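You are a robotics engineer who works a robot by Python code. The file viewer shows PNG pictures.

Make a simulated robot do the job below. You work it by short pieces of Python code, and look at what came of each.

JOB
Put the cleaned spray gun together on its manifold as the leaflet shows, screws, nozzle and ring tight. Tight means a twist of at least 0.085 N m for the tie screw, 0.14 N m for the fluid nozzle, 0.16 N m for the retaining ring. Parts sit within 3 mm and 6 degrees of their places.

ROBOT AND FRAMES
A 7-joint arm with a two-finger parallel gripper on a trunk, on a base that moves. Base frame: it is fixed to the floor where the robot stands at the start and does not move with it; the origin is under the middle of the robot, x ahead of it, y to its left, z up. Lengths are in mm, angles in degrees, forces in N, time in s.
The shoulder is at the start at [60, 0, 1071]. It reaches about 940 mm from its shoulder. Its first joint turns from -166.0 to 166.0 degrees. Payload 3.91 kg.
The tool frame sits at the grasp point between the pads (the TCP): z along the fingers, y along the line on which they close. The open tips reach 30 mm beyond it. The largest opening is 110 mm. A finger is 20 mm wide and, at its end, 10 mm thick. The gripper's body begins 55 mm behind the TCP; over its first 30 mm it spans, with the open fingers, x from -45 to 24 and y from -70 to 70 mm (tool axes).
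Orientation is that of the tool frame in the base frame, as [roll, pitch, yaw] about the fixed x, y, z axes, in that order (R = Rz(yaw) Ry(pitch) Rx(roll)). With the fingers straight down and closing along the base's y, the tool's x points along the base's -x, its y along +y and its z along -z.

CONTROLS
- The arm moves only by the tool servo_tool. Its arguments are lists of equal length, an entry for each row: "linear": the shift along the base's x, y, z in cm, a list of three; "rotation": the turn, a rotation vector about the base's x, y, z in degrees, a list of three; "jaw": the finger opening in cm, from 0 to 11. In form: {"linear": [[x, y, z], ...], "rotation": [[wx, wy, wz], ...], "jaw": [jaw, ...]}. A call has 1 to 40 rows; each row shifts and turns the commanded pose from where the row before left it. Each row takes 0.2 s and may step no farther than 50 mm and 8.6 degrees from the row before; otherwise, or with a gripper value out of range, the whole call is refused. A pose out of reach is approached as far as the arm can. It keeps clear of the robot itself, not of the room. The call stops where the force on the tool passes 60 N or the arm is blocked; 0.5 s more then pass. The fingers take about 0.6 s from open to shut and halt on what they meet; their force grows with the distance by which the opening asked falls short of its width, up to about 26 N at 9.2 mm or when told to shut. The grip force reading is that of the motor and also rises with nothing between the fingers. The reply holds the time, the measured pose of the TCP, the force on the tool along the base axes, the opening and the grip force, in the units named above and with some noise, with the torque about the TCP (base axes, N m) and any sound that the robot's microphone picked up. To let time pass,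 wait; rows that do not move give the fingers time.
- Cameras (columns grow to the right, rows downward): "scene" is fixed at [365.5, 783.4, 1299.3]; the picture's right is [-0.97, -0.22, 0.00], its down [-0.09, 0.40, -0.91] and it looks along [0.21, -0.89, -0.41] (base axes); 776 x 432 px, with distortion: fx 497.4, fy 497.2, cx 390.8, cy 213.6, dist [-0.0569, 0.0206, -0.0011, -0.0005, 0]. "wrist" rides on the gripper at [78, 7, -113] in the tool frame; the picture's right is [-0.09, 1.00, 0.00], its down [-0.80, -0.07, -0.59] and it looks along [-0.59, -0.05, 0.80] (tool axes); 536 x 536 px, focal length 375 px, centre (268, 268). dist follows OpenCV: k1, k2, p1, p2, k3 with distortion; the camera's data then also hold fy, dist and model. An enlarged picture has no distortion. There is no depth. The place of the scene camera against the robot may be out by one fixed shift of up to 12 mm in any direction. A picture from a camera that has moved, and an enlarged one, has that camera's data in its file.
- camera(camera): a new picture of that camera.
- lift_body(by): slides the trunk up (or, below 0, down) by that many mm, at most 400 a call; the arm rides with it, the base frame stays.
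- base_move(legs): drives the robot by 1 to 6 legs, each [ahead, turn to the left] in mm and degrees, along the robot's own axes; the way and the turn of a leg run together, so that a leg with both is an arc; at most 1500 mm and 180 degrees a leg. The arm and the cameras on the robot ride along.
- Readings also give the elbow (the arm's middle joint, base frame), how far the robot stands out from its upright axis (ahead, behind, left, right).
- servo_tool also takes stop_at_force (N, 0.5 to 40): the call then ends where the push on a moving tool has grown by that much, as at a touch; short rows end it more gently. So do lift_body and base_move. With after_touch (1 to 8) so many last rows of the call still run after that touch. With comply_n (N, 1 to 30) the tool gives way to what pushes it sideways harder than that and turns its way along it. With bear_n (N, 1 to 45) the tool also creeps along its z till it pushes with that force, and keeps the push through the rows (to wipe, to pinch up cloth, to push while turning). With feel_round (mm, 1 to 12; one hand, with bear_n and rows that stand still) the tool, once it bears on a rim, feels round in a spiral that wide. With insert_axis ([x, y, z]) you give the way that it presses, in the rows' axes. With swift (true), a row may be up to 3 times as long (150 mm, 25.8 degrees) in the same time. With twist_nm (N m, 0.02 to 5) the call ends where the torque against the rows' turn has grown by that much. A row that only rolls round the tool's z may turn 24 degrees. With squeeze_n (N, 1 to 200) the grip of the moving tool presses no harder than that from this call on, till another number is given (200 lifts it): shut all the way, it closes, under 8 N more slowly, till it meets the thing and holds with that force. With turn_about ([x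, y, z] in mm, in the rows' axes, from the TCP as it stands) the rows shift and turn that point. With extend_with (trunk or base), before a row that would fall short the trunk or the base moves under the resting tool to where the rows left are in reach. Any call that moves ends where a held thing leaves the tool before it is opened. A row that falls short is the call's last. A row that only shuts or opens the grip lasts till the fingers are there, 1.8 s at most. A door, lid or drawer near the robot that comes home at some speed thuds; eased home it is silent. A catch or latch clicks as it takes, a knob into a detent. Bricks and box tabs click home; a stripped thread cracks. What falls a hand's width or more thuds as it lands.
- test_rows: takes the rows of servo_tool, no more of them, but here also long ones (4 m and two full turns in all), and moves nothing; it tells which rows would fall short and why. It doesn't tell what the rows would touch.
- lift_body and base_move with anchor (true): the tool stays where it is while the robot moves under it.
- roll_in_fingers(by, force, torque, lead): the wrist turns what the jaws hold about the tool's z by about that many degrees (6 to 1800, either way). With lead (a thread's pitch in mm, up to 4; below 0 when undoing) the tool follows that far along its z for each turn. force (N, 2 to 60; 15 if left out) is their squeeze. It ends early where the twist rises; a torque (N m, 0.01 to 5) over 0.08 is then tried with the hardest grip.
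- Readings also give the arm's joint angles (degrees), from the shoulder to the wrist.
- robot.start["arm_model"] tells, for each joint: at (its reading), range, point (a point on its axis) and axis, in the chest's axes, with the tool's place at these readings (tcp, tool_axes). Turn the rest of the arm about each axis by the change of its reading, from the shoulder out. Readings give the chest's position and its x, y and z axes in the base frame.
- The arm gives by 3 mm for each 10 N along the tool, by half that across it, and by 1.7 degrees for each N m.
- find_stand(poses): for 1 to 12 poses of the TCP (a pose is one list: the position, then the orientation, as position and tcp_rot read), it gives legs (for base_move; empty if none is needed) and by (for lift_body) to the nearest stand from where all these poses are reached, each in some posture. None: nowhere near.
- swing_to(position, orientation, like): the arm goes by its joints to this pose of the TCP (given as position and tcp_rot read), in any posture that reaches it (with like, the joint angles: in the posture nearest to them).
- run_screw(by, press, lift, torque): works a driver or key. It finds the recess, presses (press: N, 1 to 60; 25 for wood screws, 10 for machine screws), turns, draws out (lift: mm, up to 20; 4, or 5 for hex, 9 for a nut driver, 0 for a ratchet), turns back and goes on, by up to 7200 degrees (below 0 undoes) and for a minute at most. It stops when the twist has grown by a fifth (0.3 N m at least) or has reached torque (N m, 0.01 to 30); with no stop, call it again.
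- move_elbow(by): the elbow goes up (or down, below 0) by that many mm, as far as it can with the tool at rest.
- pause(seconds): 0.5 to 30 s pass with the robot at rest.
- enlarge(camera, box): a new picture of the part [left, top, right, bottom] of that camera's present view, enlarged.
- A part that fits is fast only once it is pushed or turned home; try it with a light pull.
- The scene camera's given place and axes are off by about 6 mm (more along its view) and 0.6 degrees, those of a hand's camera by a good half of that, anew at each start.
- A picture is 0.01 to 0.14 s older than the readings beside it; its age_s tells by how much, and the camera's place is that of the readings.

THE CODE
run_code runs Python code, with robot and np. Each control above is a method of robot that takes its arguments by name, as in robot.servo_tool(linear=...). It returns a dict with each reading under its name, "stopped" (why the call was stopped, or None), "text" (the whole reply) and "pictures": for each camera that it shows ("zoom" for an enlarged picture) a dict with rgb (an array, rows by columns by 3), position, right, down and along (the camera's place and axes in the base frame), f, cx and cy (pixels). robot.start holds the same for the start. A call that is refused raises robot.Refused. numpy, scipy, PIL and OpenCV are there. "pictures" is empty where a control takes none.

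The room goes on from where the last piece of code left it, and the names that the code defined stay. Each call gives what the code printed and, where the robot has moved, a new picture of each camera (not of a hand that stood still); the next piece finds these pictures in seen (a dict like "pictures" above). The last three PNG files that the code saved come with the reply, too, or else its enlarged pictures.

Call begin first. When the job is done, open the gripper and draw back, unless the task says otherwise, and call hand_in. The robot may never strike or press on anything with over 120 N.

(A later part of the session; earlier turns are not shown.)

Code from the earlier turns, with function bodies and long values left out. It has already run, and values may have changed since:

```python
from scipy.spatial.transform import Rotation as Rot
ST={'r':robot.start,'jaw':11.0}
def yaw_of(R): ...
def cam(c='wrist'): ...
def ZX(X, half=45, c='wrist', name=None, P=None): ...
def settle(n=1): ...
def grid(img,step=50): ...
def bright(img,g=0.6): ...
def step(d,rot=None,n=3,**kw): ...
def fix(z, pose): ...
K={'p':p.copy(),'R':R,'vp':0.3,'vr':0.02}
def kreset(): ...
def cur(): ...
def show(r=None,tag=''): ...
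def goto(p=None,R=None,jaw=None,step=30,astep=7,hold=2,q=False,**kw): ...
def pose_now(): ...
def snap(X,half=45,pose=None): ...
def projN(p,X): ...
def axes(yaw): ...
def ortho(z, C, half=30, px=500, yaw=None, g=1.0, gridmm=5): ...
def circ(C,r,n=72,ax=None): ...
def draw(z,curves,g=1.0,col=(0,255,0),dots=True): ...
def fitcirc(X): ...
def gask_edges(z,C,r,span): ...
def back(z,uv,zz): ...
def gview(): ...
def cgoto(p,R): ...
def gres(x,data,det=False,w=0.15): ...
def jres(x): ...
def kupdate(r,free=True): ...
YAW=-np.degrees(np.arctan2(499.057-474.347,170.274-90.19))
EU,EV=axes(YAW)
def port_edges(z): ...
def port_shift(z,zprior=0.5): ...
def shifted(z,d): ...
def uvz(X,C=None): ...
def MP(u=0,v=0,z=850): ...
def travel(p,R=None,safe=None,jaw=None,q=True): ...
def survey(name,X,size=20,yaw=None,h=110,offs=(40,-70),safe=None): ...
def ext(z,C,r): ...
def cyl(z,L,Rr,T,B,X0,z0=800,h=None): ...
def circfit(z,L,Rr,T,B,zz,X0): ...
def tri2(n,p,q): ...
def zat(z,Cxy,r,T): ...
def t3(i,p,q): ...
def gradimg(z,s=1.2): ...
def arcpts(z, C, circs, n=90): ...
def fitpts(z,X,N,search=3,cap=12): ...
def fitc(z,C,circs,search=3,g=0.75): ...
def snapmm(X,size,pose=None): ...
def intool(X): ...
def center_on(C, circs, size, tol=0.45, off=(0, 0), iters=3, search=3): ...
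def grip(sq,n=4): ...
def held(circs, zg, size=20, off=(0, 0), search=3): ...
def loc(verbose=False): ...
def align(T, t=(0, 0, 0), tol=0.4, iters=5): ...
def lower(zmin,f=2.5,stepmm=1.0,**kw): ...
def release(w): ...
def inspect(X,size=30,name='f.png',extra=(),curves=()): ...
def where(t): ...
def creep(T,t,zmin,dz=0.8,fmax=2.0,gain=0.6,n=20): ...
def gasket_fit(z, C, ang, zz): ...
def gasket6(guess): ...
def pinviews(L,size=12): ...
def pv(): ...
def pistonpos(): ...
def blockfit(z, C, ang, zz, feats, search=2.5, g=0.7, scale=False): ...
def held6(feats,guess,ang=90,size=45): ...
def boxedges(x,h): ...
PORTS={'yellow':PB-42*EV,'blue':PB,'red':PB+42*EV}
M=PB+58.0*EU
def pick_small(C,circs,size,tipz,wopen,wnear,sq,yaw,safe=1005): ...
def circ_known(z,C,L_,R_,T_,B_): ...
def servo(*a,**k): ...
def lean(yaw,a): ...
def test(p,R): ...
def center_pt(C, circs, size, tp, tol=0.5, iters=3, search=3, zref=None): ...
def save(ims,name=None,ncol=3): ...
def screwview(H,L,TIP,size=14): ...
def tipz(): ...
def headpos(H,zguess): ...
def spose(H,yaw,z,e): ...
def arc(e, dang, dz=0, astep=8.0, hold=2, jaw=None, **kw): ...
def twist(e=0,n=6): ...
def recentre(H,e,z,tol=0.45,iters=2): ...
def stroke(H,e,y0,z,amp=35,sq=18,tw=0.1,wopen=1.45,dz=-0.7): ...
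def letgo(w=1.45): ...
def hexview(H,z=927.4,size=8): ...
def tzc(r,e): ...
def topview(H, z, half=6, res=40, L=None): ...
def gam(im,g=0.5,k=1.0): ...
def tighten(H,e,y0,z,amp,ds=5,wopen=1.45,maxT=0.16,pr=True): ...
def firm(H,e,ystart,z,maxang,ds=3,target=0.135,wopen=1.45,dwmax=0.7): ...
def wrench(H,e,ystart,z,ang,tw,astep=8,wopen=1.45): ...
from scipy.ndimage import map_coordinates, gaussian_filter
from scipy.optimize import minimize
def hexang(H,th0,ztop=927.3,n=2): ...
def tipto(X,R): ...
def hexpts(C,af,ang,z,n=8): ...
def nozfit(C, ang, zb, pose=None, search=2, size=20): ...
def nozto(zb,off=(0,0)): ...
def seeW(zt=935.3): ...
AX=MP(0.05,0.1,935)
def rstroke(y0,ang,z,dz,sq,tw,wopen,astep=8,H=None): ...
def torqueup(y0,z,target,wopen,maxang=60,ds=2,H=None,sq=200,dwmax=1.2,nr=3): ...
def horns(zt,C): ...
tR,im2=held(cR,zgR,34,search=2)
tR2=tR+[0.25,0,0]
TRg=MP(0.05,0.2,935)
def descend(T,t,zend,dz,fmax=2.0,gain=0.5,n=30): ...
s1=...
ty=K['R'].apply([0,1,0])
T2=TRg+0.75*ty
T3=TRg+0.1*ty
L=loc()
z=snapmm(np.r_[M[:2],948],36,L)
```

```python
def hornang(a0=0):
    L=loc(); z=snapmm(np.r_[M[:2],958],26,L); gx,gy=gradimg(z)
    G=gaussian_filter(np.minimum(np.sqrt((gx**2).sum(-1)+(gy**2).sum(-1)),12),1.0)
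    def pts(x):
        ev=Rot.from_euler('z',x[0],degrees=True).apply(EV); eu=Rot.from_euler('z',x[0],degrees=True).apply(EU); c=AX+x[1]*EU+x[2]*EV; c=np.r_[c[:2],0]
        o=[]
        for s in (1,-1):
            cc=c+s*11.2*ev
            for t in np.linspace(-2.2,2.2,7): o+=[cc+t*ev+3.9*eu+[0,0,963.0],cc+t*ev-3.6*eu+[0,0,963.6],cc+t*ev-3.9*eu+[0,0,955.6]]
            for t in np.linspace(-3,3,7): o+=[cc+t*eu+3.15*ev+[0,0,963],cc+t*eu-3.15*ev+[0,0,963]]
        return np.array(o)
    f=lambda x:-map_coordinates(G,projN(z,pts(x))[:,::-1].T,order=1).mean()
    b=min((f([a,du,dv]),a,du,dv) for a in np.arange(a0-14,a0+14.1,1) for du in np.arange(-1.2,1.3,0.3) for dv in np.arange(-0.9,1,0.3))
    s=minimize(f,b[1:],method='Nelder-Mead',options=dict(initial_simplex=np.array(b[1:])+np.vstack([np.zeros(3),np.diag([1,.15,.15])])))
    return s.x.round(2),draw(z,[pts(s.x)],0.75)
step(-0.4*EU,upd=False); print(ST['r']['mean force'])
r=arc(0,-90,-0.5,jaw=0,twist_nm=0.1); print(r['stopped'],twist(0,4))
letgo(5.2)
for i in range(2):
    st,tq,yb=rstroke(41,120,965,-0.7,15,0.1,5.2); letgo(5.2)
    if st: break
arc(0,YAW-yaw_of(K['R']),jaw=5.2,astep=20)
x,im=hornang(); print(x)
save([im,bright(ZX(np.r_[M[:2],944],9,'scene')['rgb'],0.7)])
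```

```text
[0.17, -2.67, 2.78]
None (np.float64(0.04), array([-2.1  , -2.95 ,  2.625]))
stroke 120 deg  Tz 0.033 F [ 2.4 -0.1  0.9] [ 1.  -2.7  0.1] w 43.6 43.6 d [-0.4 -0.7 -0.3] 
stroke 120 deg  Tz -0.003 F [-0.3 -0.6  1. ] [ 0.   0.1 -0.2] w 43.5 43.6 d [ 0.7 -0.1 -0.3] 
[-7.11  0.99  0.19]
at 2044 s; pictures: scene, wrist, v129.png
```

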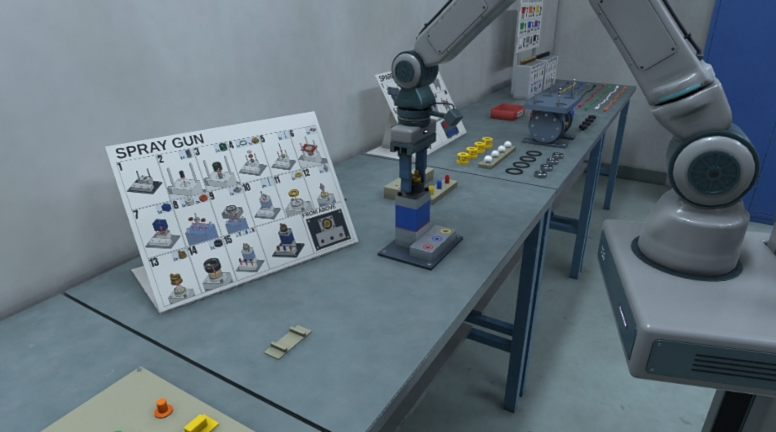

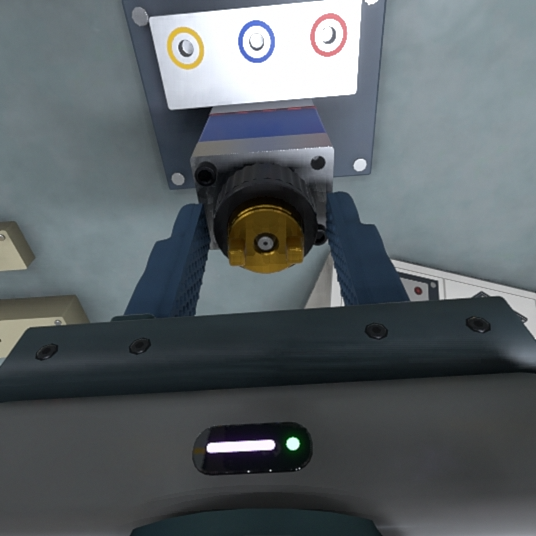

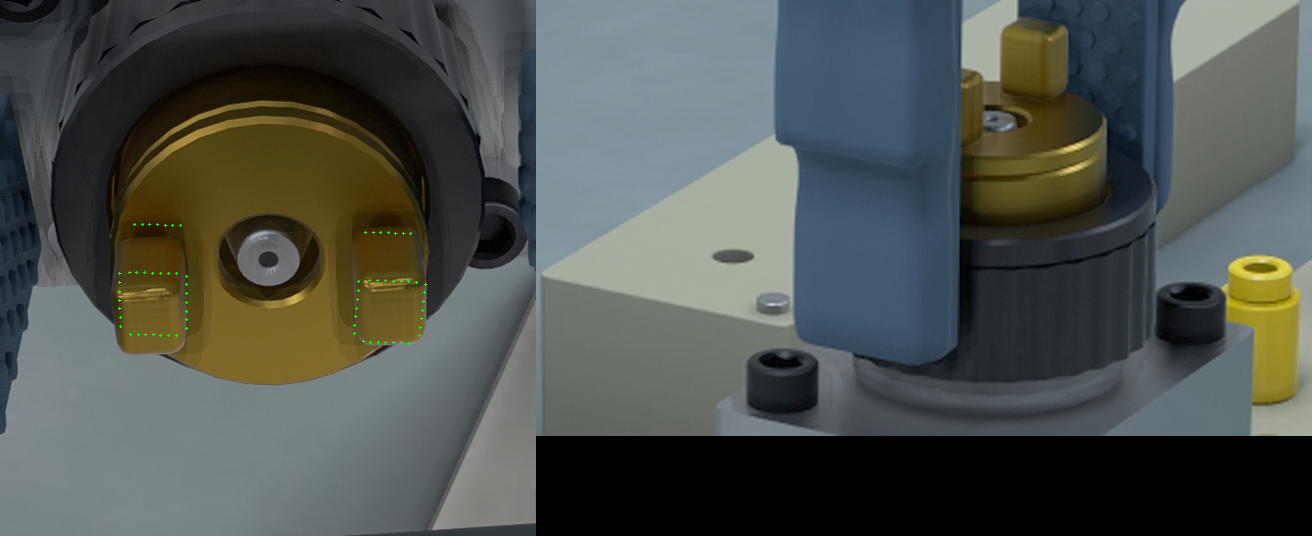

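```python
def hornang(a0=0):
    L=loc(); z=snapmm(np.r_[M[:2],960],26,L)
    gx,gy=gradimg(z)
    G=gaussian_filter(np.minimum(np.sqrt((gx**2).sum(-1)+(gy**2).sum(-1)),8),1.2)
    def pts(x):
        ev=Rot.from_euler('z',x[0],degrees=True).apply(EV); eu=Rot.from_euler('z',x[0],degrees=True).apply(EU); c=AX+x[1]*EU+x[2]*EV; c=np.r_[c[:2],0]
        o=[]
        for s in (1,-1):
            cc=c+s*11.3*ev
            for t in np.linspace(-2.0,2.0,9): o+=[cc+t*ev+3.75*eu+[0,0,964.6],cc+t*ev-3.75*eu+[0,0,955.8]]
            for t in np.linspace(-2.5,2.5,5): o+=[cc+t*eu+3.15*ev+[0,0,964],cc+t*eu-3.15*ev+[0,0,964]]
        return np.array(o)
    f=lambda x:-map_coordinates(G,projN(z,pts(x))[:,::-1].T,order=1).mean()
    b=min((f([a,du,dv]),a,du,dv) for a in np.arange(a0-14,a0+14.1,1) for du in np.arange(-1.2,1.3,0.2) for dv in np.arange(-0.9,1,0.3))
    s=minimize(f,b[1:],method='Nelder-Mead',options=dict(initial_simplex=np.array(b[1:])+np.vstack([np.zeros(3),np.diag([1,.15,.15])])))
    ST['zh']=z
    return s.x.round(2),draw(z,[pts(s.x)],0.75)
x,im0=hornang(); print(x)
for i in range(5):
    st,tq,yb=rstroke(41,120,964-0.5*i,-0.5,15,0.09,5.2); letgo(5.2)
    if st: settle(); kreset(); break
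arc(0,YAW-yaw_of(K['R']),jaw=5.2,astep=20)
x,im=hornang(); print(x)
save([im0,im,bright(ZX(np.r_[M[:2],944],9,'scene')['rgb'],0.7)])
```

```text
[-1.94  1.11 -0.07]
stroke 120 deg  Tz 0.033 F [-0.5  0.7  0.1] [-2.   1.8  0. ] w 43.6 43.4 d [ 0.2 -0.5 -0.8] 
stroke 120 deg  Tz -0.017 F [ 0.3 -0.5  0.3] [ 0.4 -2.3  0.7] w 43.5 43.5 d [ 0.1 -0.3  0. ] 
   K reset [ 542.6 -146.8  960.4] [542.3, -147.8, 965.3]
stroke 120 deg  Tz -0.015 F [-0.4 -0.2  0.7] [-0.3 -0.2  0. ] w 43.6 43.6 d [-0.3  0.1 -0.5] 
stroke 120 deg  Tz -0.013 F [-1.1  0.   1. ] [-0.5  0.  -0.4] w 43.2 43.2 d [ 0.4  0.2 -0.3] 
stroke 120 deg  Tz 0.005 F [ 0.6 -2.9  0.1] [-1.8  0.3 -3.1] w 43.3 43.2 d [ 0.2 -0.5 -0.5] 
[-1.82  1.62  0.41]
at 2094 s; pictures: scene, wrist, v130.png
```

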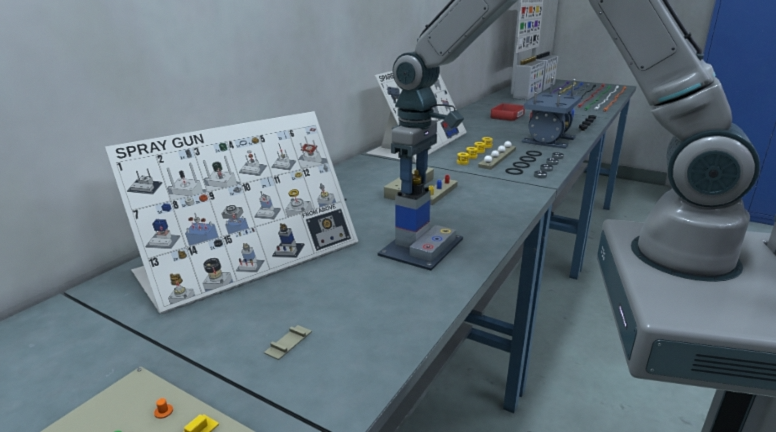

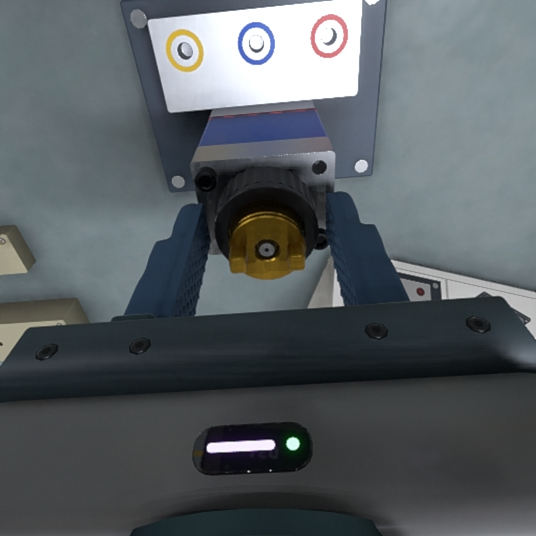

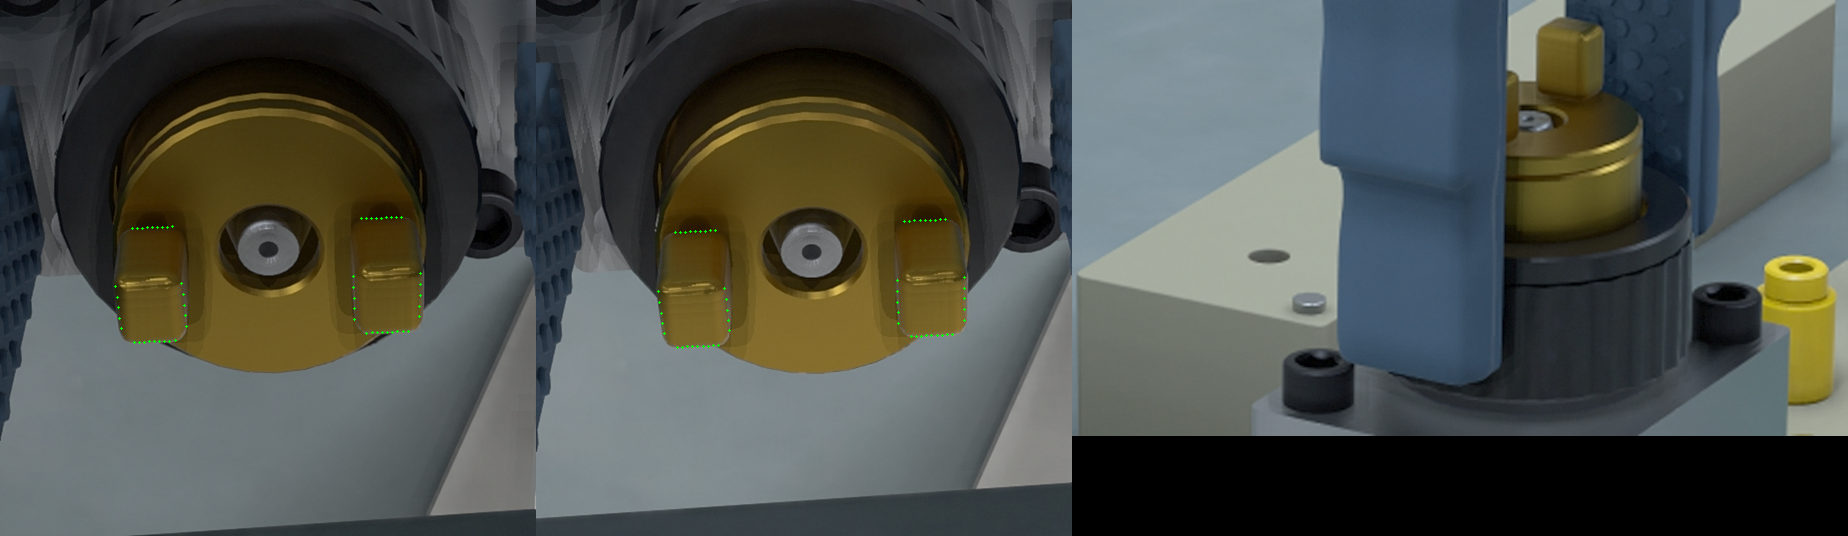

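```python
for i in range(8):
    st,tq,yb=rstroke(43,60,962,-0.25,15,0.08,5.2,astep=5); letgo(5.2)
    if st: settle(); kreset()
    arc(0,YAW-yaw_of(K['R']),jaw=5.2,astep=20)
    x,im=hornang(x[0]); print('   horns',x)
    if st or abs(x[0])>4: break
save([im,bright(ZX(np.r_[M[:2],944],9,'scene')['rgb'],0.7)])
```

```text
stroke 60 deg  Tz 0.010 F [0.1 0.  0.4] [ 0.1 -0.2  0.5] w 43.3 43.3 d [ 0.2 -0.1 -0.3] 
   horns [-1.85  1.28  0.33]
stroke 60 deg  Tz 0.020 F [-1.2  2.   0. ] [-0.3 -0.2  0.1] w 43.1 43.1 d [ 0.  -0.  -0.4] 
   horns [-1.89  1.01  0.36]
   >> stopped in row 3: the torque grew by the amount asked; the commanded pose is now the measured one
stroke 8 deg  Tz -0.113 F [-0.1 -0.6 -0.1] [-0.  -0.2  0.4] w 43.2 43.2 d [ 0.4 -0.  -0. ] STOP stopped in row 3: the torque grew by the amount asked; the commanded pose is now
   horns [-2.    1.59 -0.13]
at 2119 s; pictures: scene, wrist, v131.png
```

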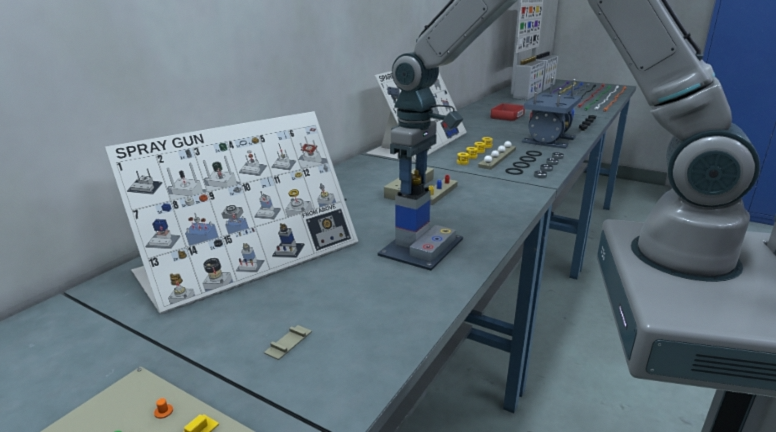

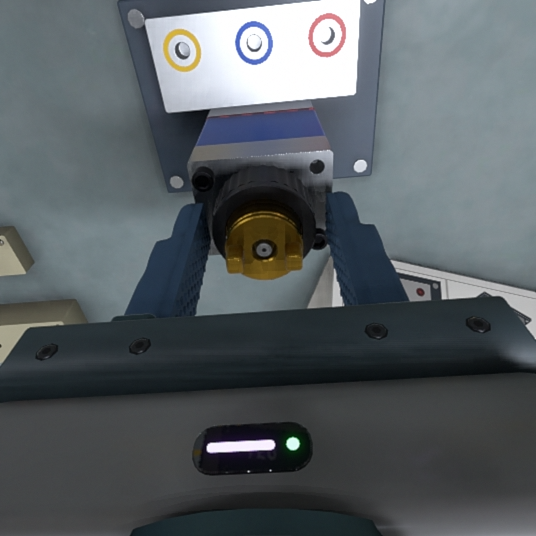

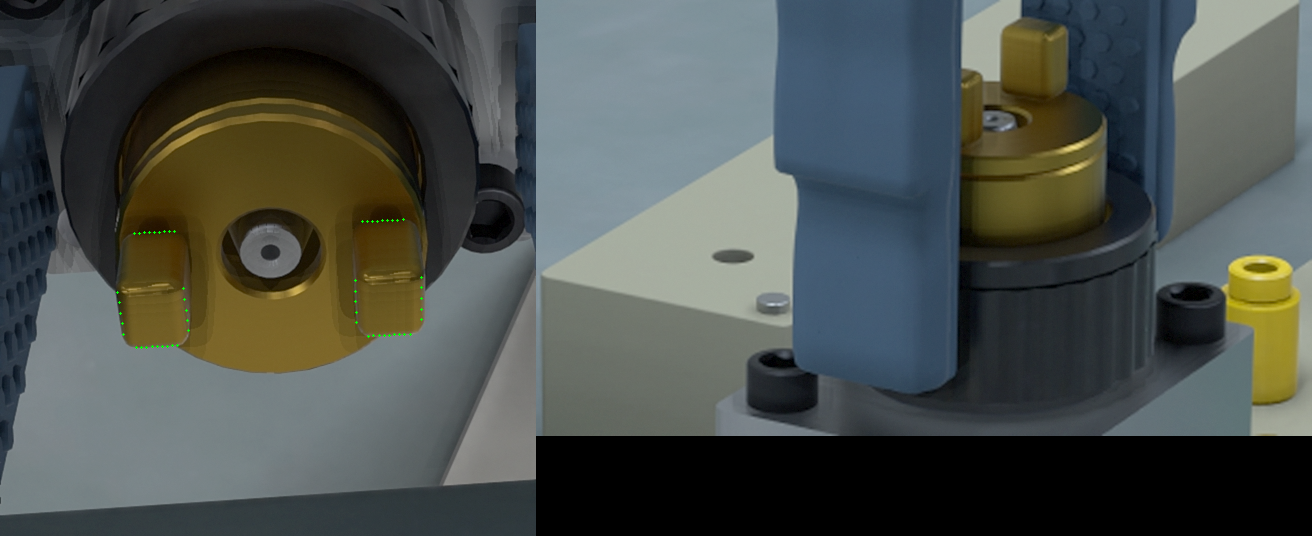

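```python
def torqueup2(y0,z,target,wopen,maxang=60,ds=2,sq=200):
    arc(0,y0-yaw_of(K['R']),jaw=wopen,astep=20)
    d=recentre(AX,0,z,iters=3)
    servo([[0,0,0]]*4,jaw=0,squeeze_n=sq); w0=ST['r']['width']; print('w0',w0,ST['r']['force'],ST['r']['ft_torque'])
    tt=[];hit=False
    for i in range(int(round(maxang/ds))):
        r=arc(0,-ds,0,hold=0,jaw=0); tt.append(r['ft_torque'][2])
        if len(tt)>=3 and np.mean(tt[-3:])>target: hit=True; break
    print('T',tt,'w',r['width'],r['force'],'target' if hit else '')
    rest=[servo([[0,0,0]],upd=False)['ft_torque'][2] for i in range(5)]; print(' rest',rest)
    letgo(wopen); return tt,hit
for k in range(6):
    tt,hit=torqueup2(YAW+12,962,0.235,5.2,maxang=12)
    arc(0,YAW-yaw_of(K['R']),jaw=5.2,astep=20)
    x,im=hornang(x[0]); print('   horns',x)
    if hit or abs(x[0])>4: break
save([im,bright(ZX(np.r_[M[:2],944],9,'scene')['rgb'],0.7)])
```

```text
w0 44.0 [0.5, -2.1, 0.1] [0.0, 0.03, 0.05]
T [0.17, 0.17, 0.19, 0.19, 0.23, 0.25] w 44.0 [0.4, -1.4, 0.0] 
 rest [0.23, 0.26, 0.21, 0.29, 0.2]
   horns [2.4  0.82 0.27]
w0 42.6 [1.0, 0.6, 1.0] [-0.02, 0.03, 0.0]
T [0.27, 0.26, 0.29] w 42.6 [-0.4, -0.2, 0.7] target
 rest [0.3, 0.27, 0.28, 0.27, 0.31]
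   horns [-1.97  1.56  0.08]
at 2134 s; pictures: scene, wrist, v132.png
```

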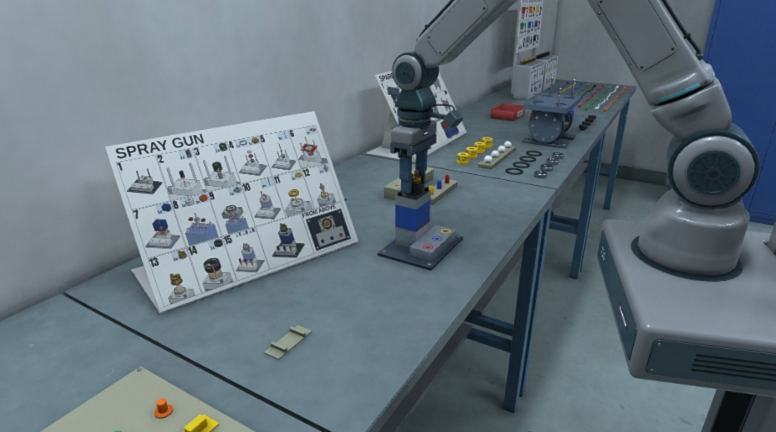

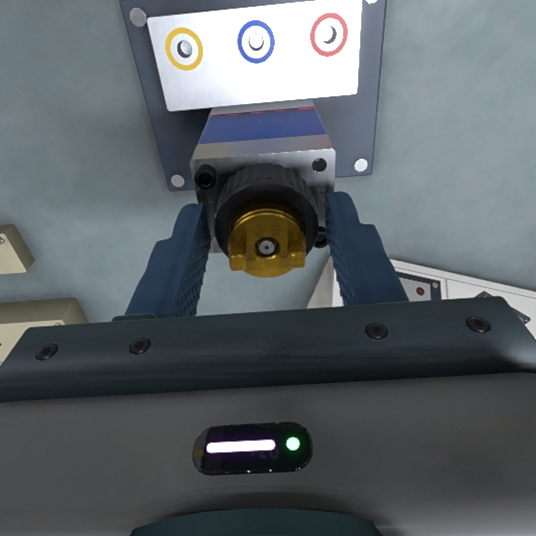

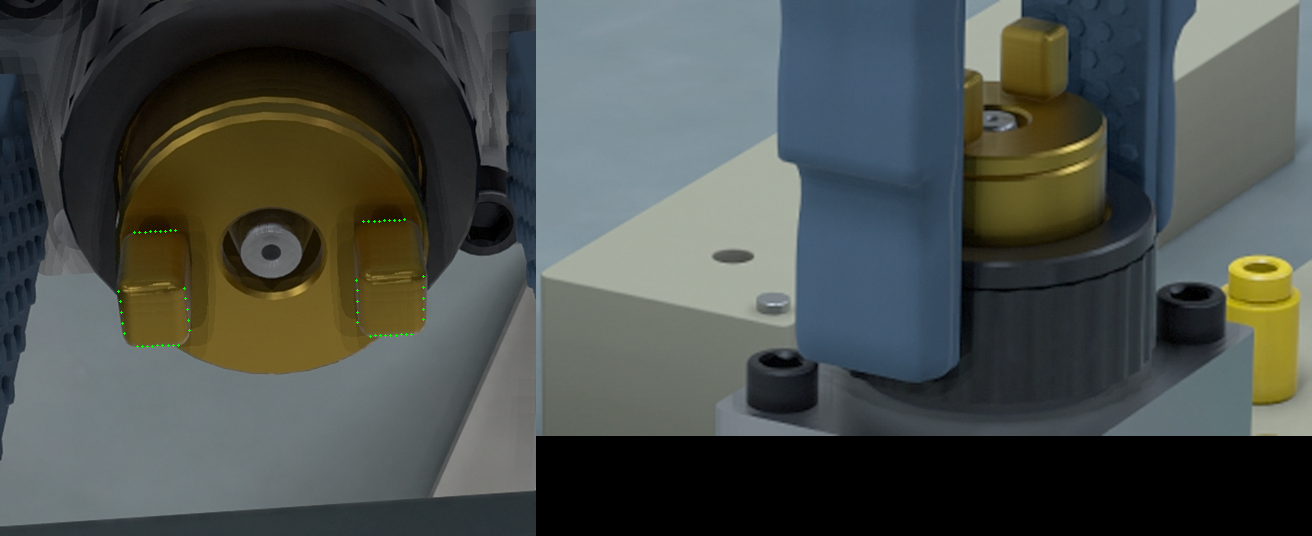

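```python
print(PORTS)
goto([K['p'][0],K['p'][1],1030],step=10,q=True); settle()
s0=bright(ZX(np.r_[M[:2],940],12,'scene')['rgb'],0.7)
RP=lean(YAW,15); CY=np.array([545,-409,815.])
travel(tipto(CY+[-4,1.3,45],RP),RP,safe=1030,jaw=2.6); settle(); show()
z=snapmm(CY+[0,0,10],22); ZY=z
save([grid(draw(z,[circ(CY,6.5,24),circ(CY+[0,0,21],5,24)],0.8)),ZX(CY+[0,0,12],9,'scene')['rgb'][:,150:650],s0[:,200:700]])
```

```text
{'yellow': array([ 474.317, -170.403,  830.   ]), 'blue': array([ 486.7 , -130.27,  830.  ]), 'red': array([499.083, -90.137, 830.   ])}
 t 2140.5 p [535.2, -406.0, 887.8] K [ 534.2 -406.   888.1] yaw -17.1 tilt(14.0,-4.2) F [-0.04, 0.01, 0.01] T [0.0, 0.02, -0.01] w 25.8 g 0.1
at 2140 s; pictures: scene, wrist, v133.png
```

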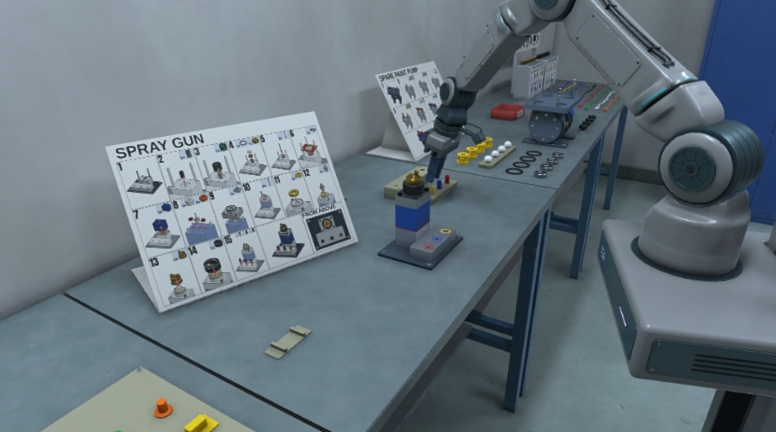

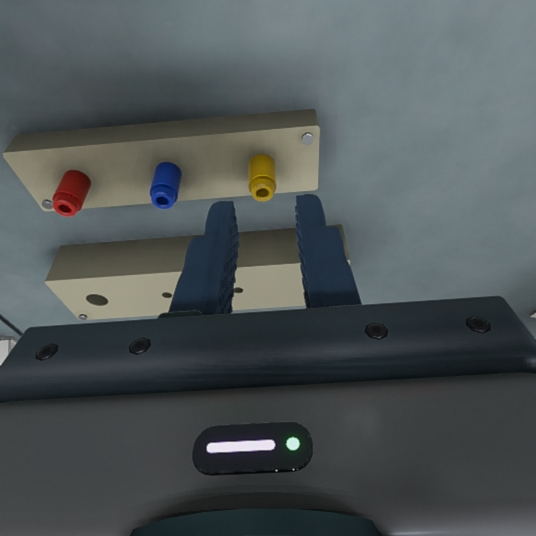

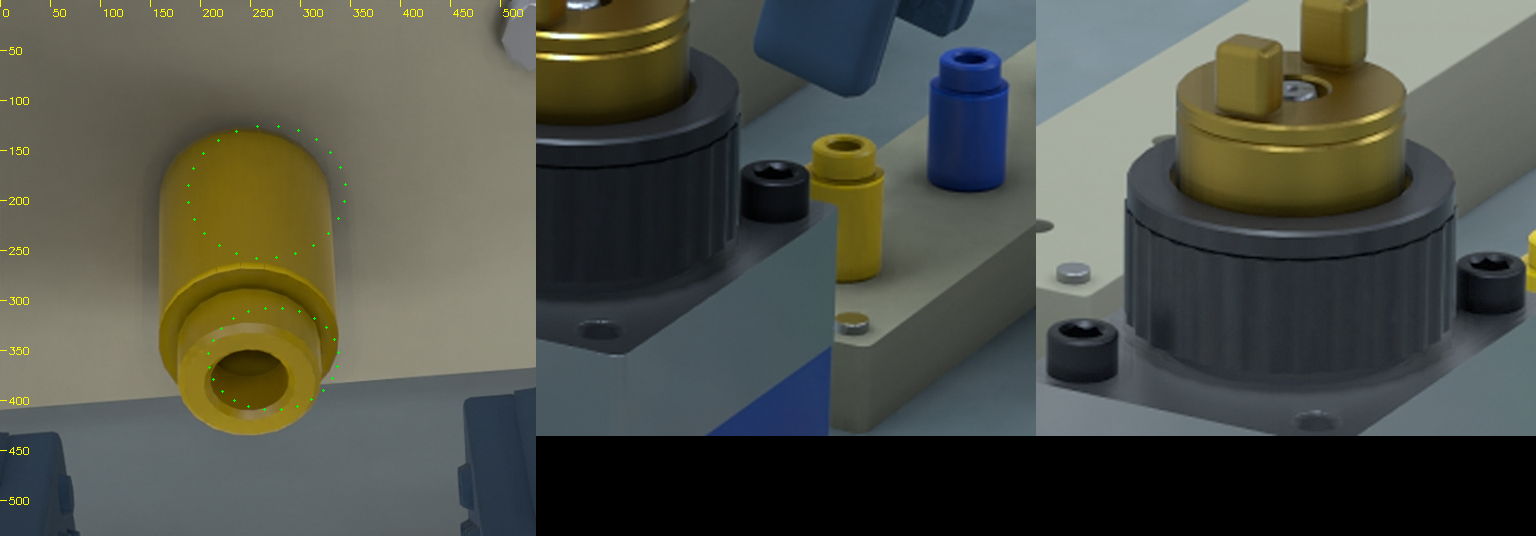

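```python
c0=back(ZY,[248,382],838)[0]; print(c0, 'pin',uvz(back(fix(cam(),pose_now()),[307,138],817)[0],c0))
CY=np.r_[c0[:2],815]
goto(tipto(CY+1.5*EU+[0,0,9],RP),RP,jaw=2.3,step=6,q=True,stop_at_force=2); settle(); show()
lower(tipto(CY+[0,0,-4],RP)[2],2,0.7)
ztouch=(K['p']+K['R'].apply([0,0,30]))[2]; print('tip centre z at touch',ztouch)
step([0,0,3.0],upd=False)
z=snapmm(CY+[0,0,11],20); ZY2=z
save([grid(bright(z['rgb'],0.8)),ZX(CY+[0,0,12],9,'scene')['rgb']])
```

```text
[ 544.729 -411.008  838.   ] pin [-14.93  23.95 817.  ]
 t 2143.0 p [538.3, -409.3, 853.3] K [ 538.6 -409.1  853.1] yaw -17.1 tilt(14.0,-4.2) F [-0.07, -0.09, -0.08] T [0.0, 0.03, -0.04] w 22.9 g 0.1 
lower TOUCH t 2146.2 p [538.4, -407.2, 848.0] K [ 538.6 -409.1  848.2] yaw -17.1 tilt(14.0,-4.2) F [-0.28, 0.17, 0.59] T [0.02, -0.03, 0.01] w 22.5 g 0.0 
tip centre z at touch 819.252818297679
at 2147 s; pictures: scene, wrist, v134.png
```

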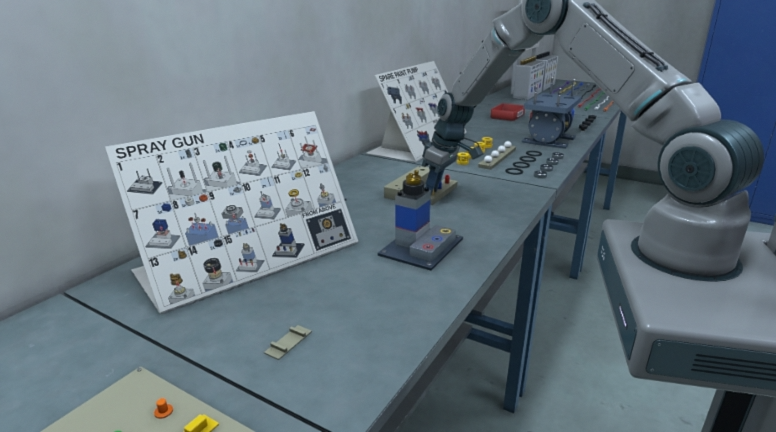

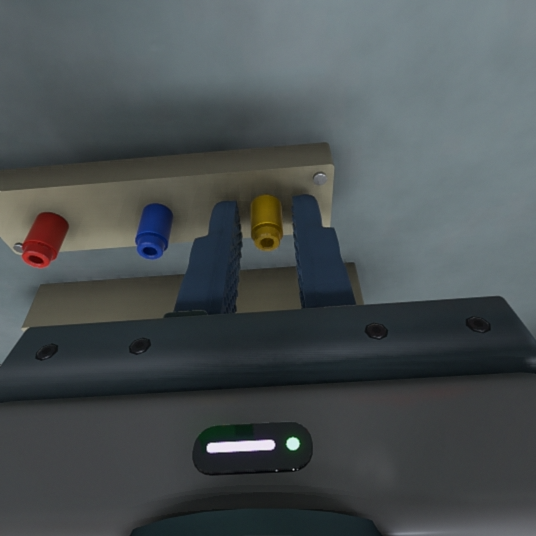

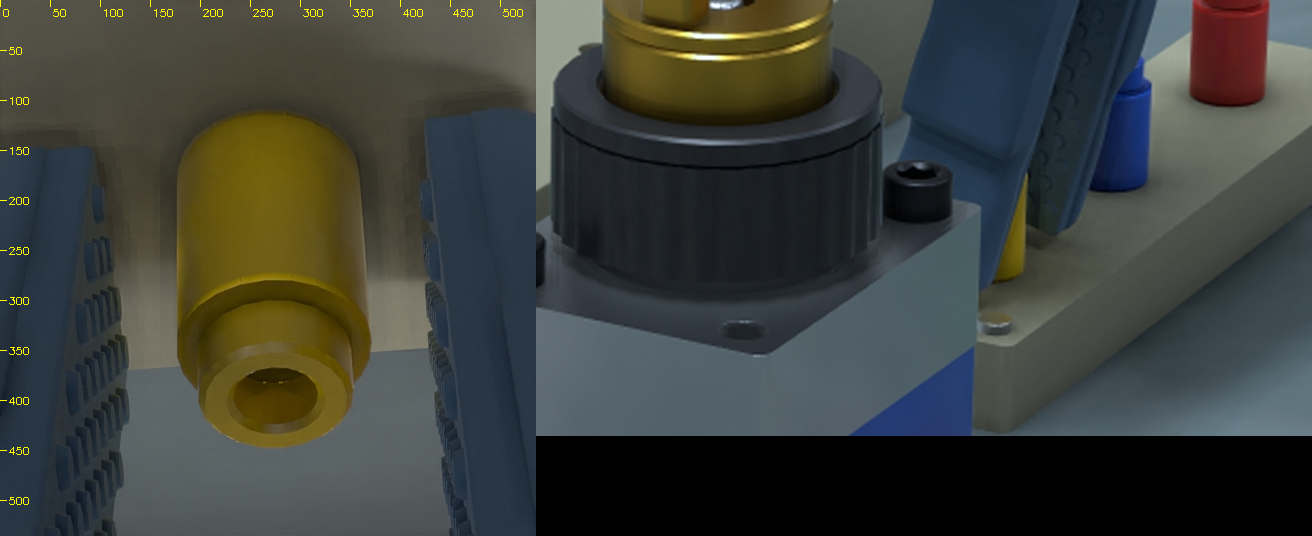

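```python
zr=816.7
e=back(ZY2,[268,110],zr+0.2)[0]; vd=e-ZY2['position']; vd[2]=0; vd/=np.linalg.norm(vd); CY=e+vd*6.9; CY[2]=zr
def hgt(z,uv,X):
    zs=np.arange(X[2]-5,X[2]+35,0.05); P=np.array([back(z,uv,q)[0] for q in zs]); return zs[np.argmin(np.linalg.norm(P[:,:2]-X[:2],axis=1))]-X[2]
hb=hgt(ZY2,[272,274],CY-vd*7); hc=hgt(ZY2,[275,398],CY); print(CY,'body',hb,'top',hc)
print('radii',np.linalg.norm(np.diff(back(ZY2,[[177,348],[371,337]],zr+hb),axis=0))/2,np.linalg.norm(np.diff(back(ZY2,[[198,395],[354,387]],zr+hc-1),axis=0))/2,np.linalg.norm(np.diff(back(ZY2,[[233,398],[318,394]],zr+hc-0.6),axis=0))/2)
def plugc(zb): return [(7.0,zb+0.3,'near'),(7.0,zb+hb,'near'),(5.4,zb+hc-0.9,'far'),(3.0,zb+hc-0.5,'far')]
def plugfit(C,zb,pose=None,search=1.5):
    z=snapmm(np.r_[C[:2],zb+11],20,pose); C1,im,s=fitc(z,np.r_[C[:2],zb],plugc(zb),search,g=0.8); return C1,im,s
def center_plug(CY):
    for i in range(4):
        CY,im,s=plugfit(CY,zr)
        t=intool(CY+[0,0,11]); print('  in tool',t.round(2),'score %.1f'%s)
        d=K['R'].apply([t[0],t[1],0]); d[2]=0
        if np.abs(d).max()<0.6 or i==3: break
        step(d*0.9,upd=False)
    return CY,im
CY,im=center_plug(CY)
save([im])
```

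```text
[ 544.452 -410.58   816.7  ] body 17.54999999997949 top 22.74999999997476
radii 6.968539200108805 5.5251790952474575 3.0062074254045577
  in tool [-0.23  0.02 24.42] score 7.8
at 2147 s; pictures: v135.png
```

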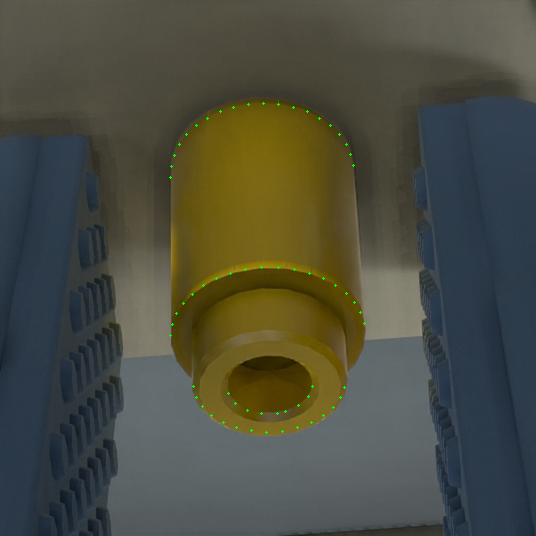

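```python
def take_plug(CY):
    servo([[0,0,0]]*3,jaw=1.85)
    grip(22); print(ST['r']['mean force'])
    C1,im0,s=plugfit(CY,zr); t=intool(C1); print('t',t)
    for i in range(7):
        r=step([0,0,3],n=2,upd=False); f=r['mean force']; print(i,f,r['width'])
        if np.linalg.norm(f)>6: return t,im0,None
    goto(K['p']+[0,0,25],step=10,q=True); settle()
    p,R=pose_now(); X=p+R.apply(t)
    C1,im,s=plugfit(X,X[2]); t=intool(C1); print('t after',t,s)
    return t,im0,im
tP,im0,im=take_plug(CY)
p,R=pose_now(); X=p+R.apply(tP); z=snapmm(X+[0,0,3],26)
save([im0,grid(bright(z['rgb'],0.8)),ZX(X,9,'scene')['rgb']]); ZP=z
```

```text
grip t 2150.0 p [540.3, -409.1, 850.3] K [ 538.6 -409.1  851.2] yaw -17.1 tilt(14.0,-4.2) F [0.38, -0.02, 0.09] T [0.01, 0.03, 0.0] w 12.7 g 21.5 
[0.38, -0.02, 0.09]
t [ 2.399 -0.153 35.107]
0 [-0.24, -0.27, -0.15] 12.7
1 [0.36, -0.03, 0.17] 12.7
2 [0.0, 0.46, -0.21] 12.7
3 [0.27, -0.19, 0.09] 12.7
4 [-0.11, -0.47, -0.06] 12.7
5 [0.22, 0.01, 0.21] 12.7
6 [-0.28, 0.07, -0.12] 12.7
t after [ 2.447 -0.126 35.095] 7.187074614261252
at 2157 s; pictures: scene, wrist, v136.png
```

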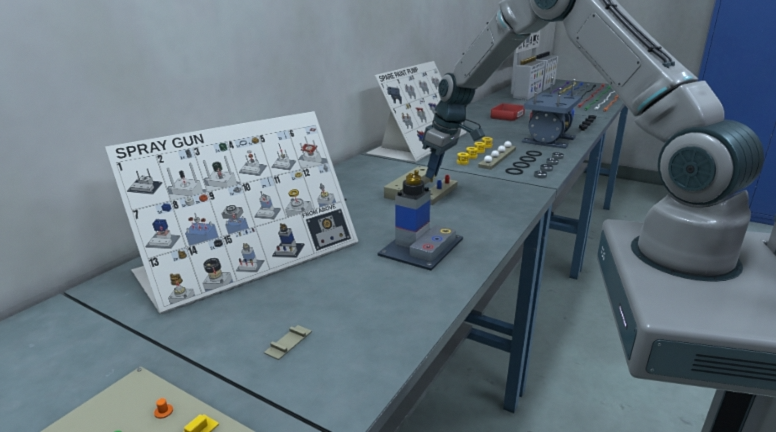

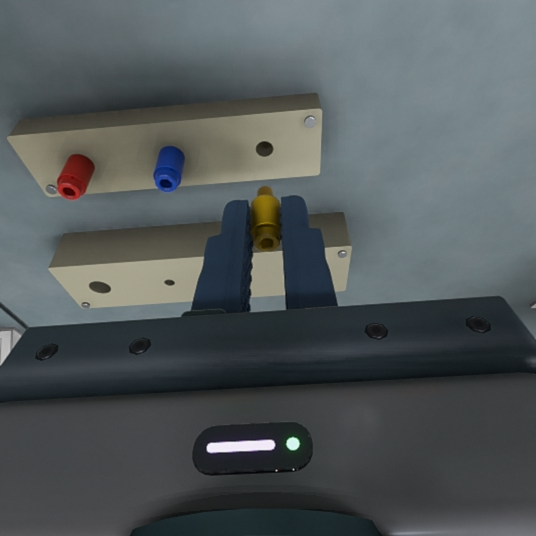

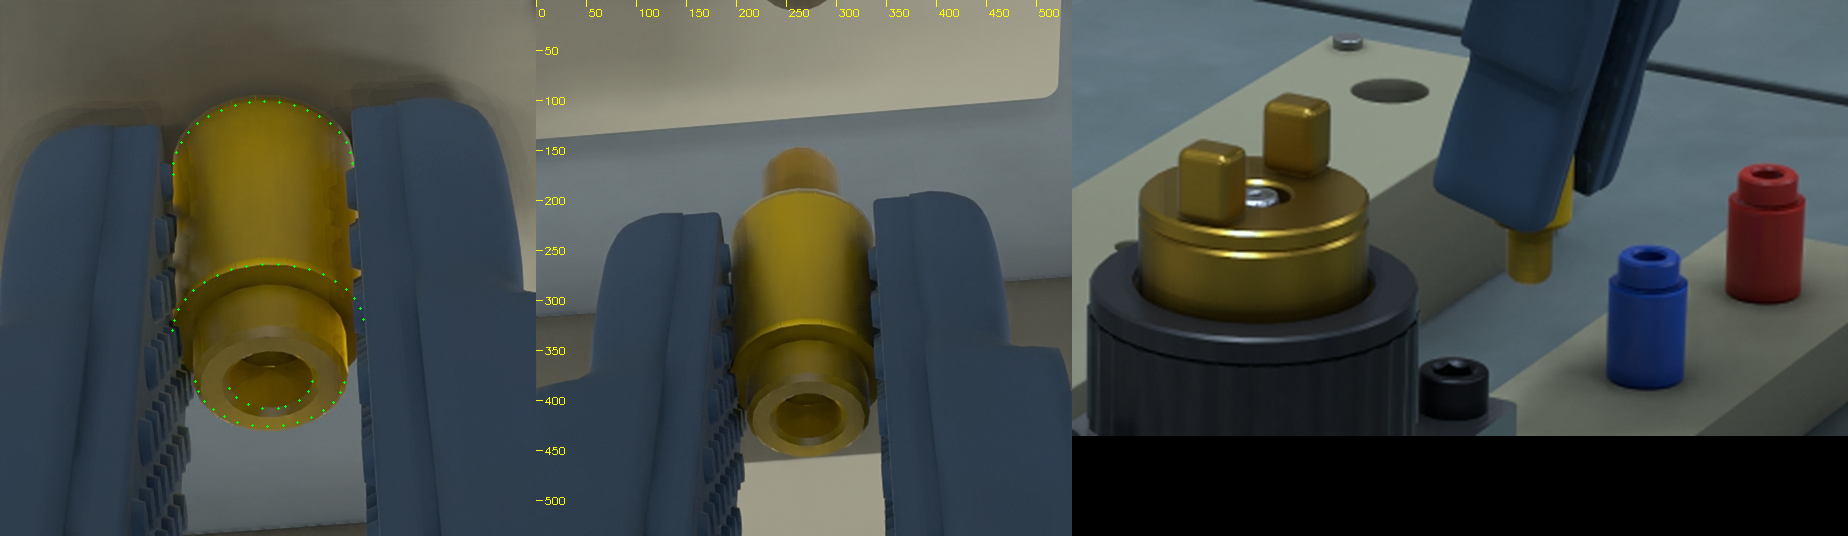

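```python
def plugto(X): return np.array(X,float)-RP.apply(tP)
def carry(col,pre=()):
    C=PORTS[col]
    p,R=pose_now(); X=p+R.apply(tP)
    for W in [np.r_[X[:2],900],MP(-70,-170,930),np.r_[(C-10*EU)[:2],930],np.r_[(C-3*EU)[:2],880]]:
        r=goto(plugto(W),RP,q=True,hold=0); assert not r['stopped']
    r=goto(plugto(C+[0,0,22]),RP,q=True,step=6,stop_at_force=3); settle(); show(); assert not r['stopped']
    L=align(C,tP,tol=0.4,iters=4)
    return L
L=carry('yellow')
C=PORTS['yellow']
L=loc(); z=snapmm(C+[0,0,14],26,L)
save([draw(z,[circ(C,4.5,24),circ(L[0]+L[1].apply(tP)-[0,0,11.5],4,24)],0.8),ZX(C+[0,0,12],9,'scene')['rgb'][:,150:650],ZX(MP(-30,0,930),32,'scene')['rgb']])
```

```text
t 2164.1 p [468.4, -168.1, 885.6] K [ 468.  -168.2  886.4] yaw -17.2 tilt(14.2,-4.3) F [-0.1, 0.26, -0.03] T [-0.02, -0.03, -0.02] w 12.7 g 21.7 
  loc [-0.72  0.23  0.19  1.46  0.03] 3 0.031
  err uv [ 0.63 -0.11] z 886.6 yaw 0.0
  loc [-0.06 -0.21  0.1   1.46  0.03] 3 0.031
  err uv [-0.76  0.22] z 886.5 yaw 0.0
  loc [-0.53  0.15  0.02  1.46  0.02] 3 0.031
  err uv [ 0.55 -0.21] z 886.4 yaw -0.0
  loc [-0.84  0.39 -0.02  1.46  0.02] 3 0.031
  err uv [ 0.53 -0.19] z 886.4 yaw -0.0
at 2167 s; pictures: scene, wrist, v137.png
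```

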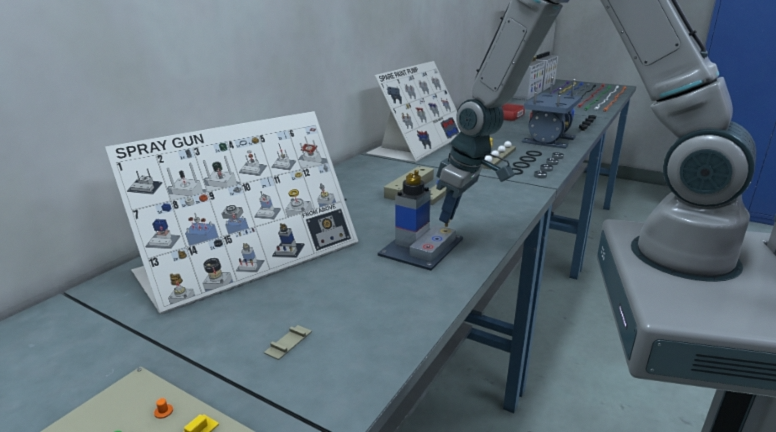

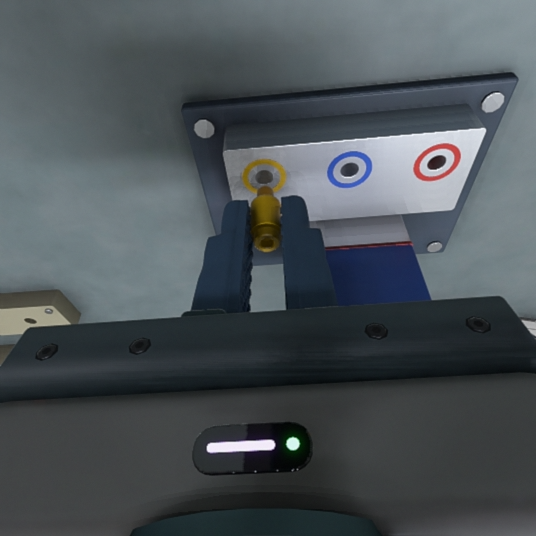

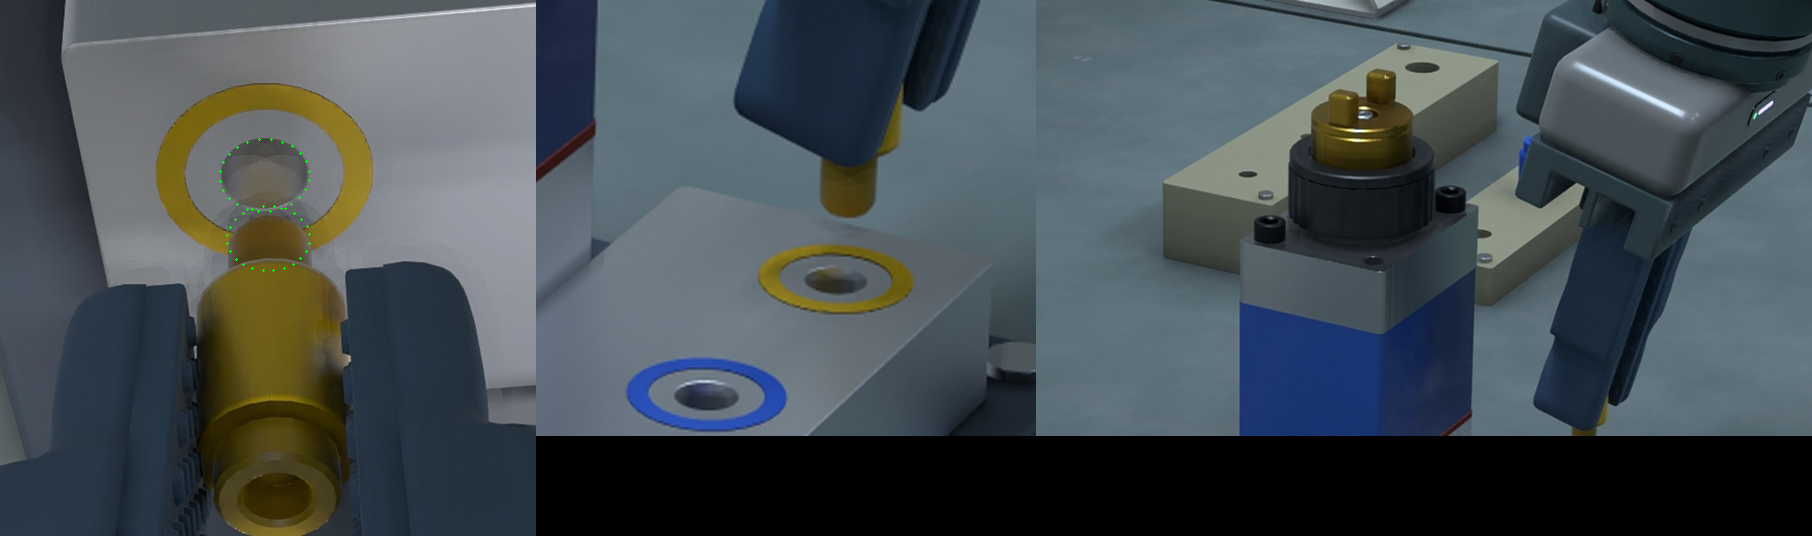

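```python
OFF=0.75*EU
def basez(): L=loc(); return (L[0]+L[1].apply(tP))[2]
def descendP(T,zend,dz,fmax=2.0,gain=0.5,n=30):
    for i in range(n):
        L=loc(); X=L[0]+L[1].apply(tP); d=T-X; d[2]=0
        if X[2]<=zend+0.3: break
        r=step(d*gain+[0,0,-min(dz,X[2]-zend)],n=2,upd=False); f=np.array(r['mean force']); print(X[2].round(1),np.round([d@EU,d@EV],2),np.round([f@EU,f@EV,f[2]],1))
        if np.linalg.norm(f)>fmax: print('force'); return False
    return True
descendP(C+OFF,842.3,2.0,gain=0.7)
L=loc(); X=L[0]+L[1].apply(tP); print(uvz(X,C)); z=snapmm(C+[0,0,10],22,L)
save([draw(z,[circ(C,4.5,24),circ(X-[0,0,10.3],4,24)],0.8),ZX(C+[0,0,8],6,'scene')['rgb']])
```

```text
851.9 [ 1.28 -0.19] [ 0.2 -0.3  0. ]
849.9 [-0.08  0.08] [-0.1 -0.5 -0.1]
848.0 [-0.23  0.09] [-0.4 -0.1  0.2]
845.6 [-0.29  0.08] [ 0.2 -0.2 -0.1]
843.5 [-0.38  0.1 ] [ 0.1 -0.1 -0.3]
[ -0.21   0.27 842.41]
at 2170 s; pictures: scene, wrist, v138.png
```

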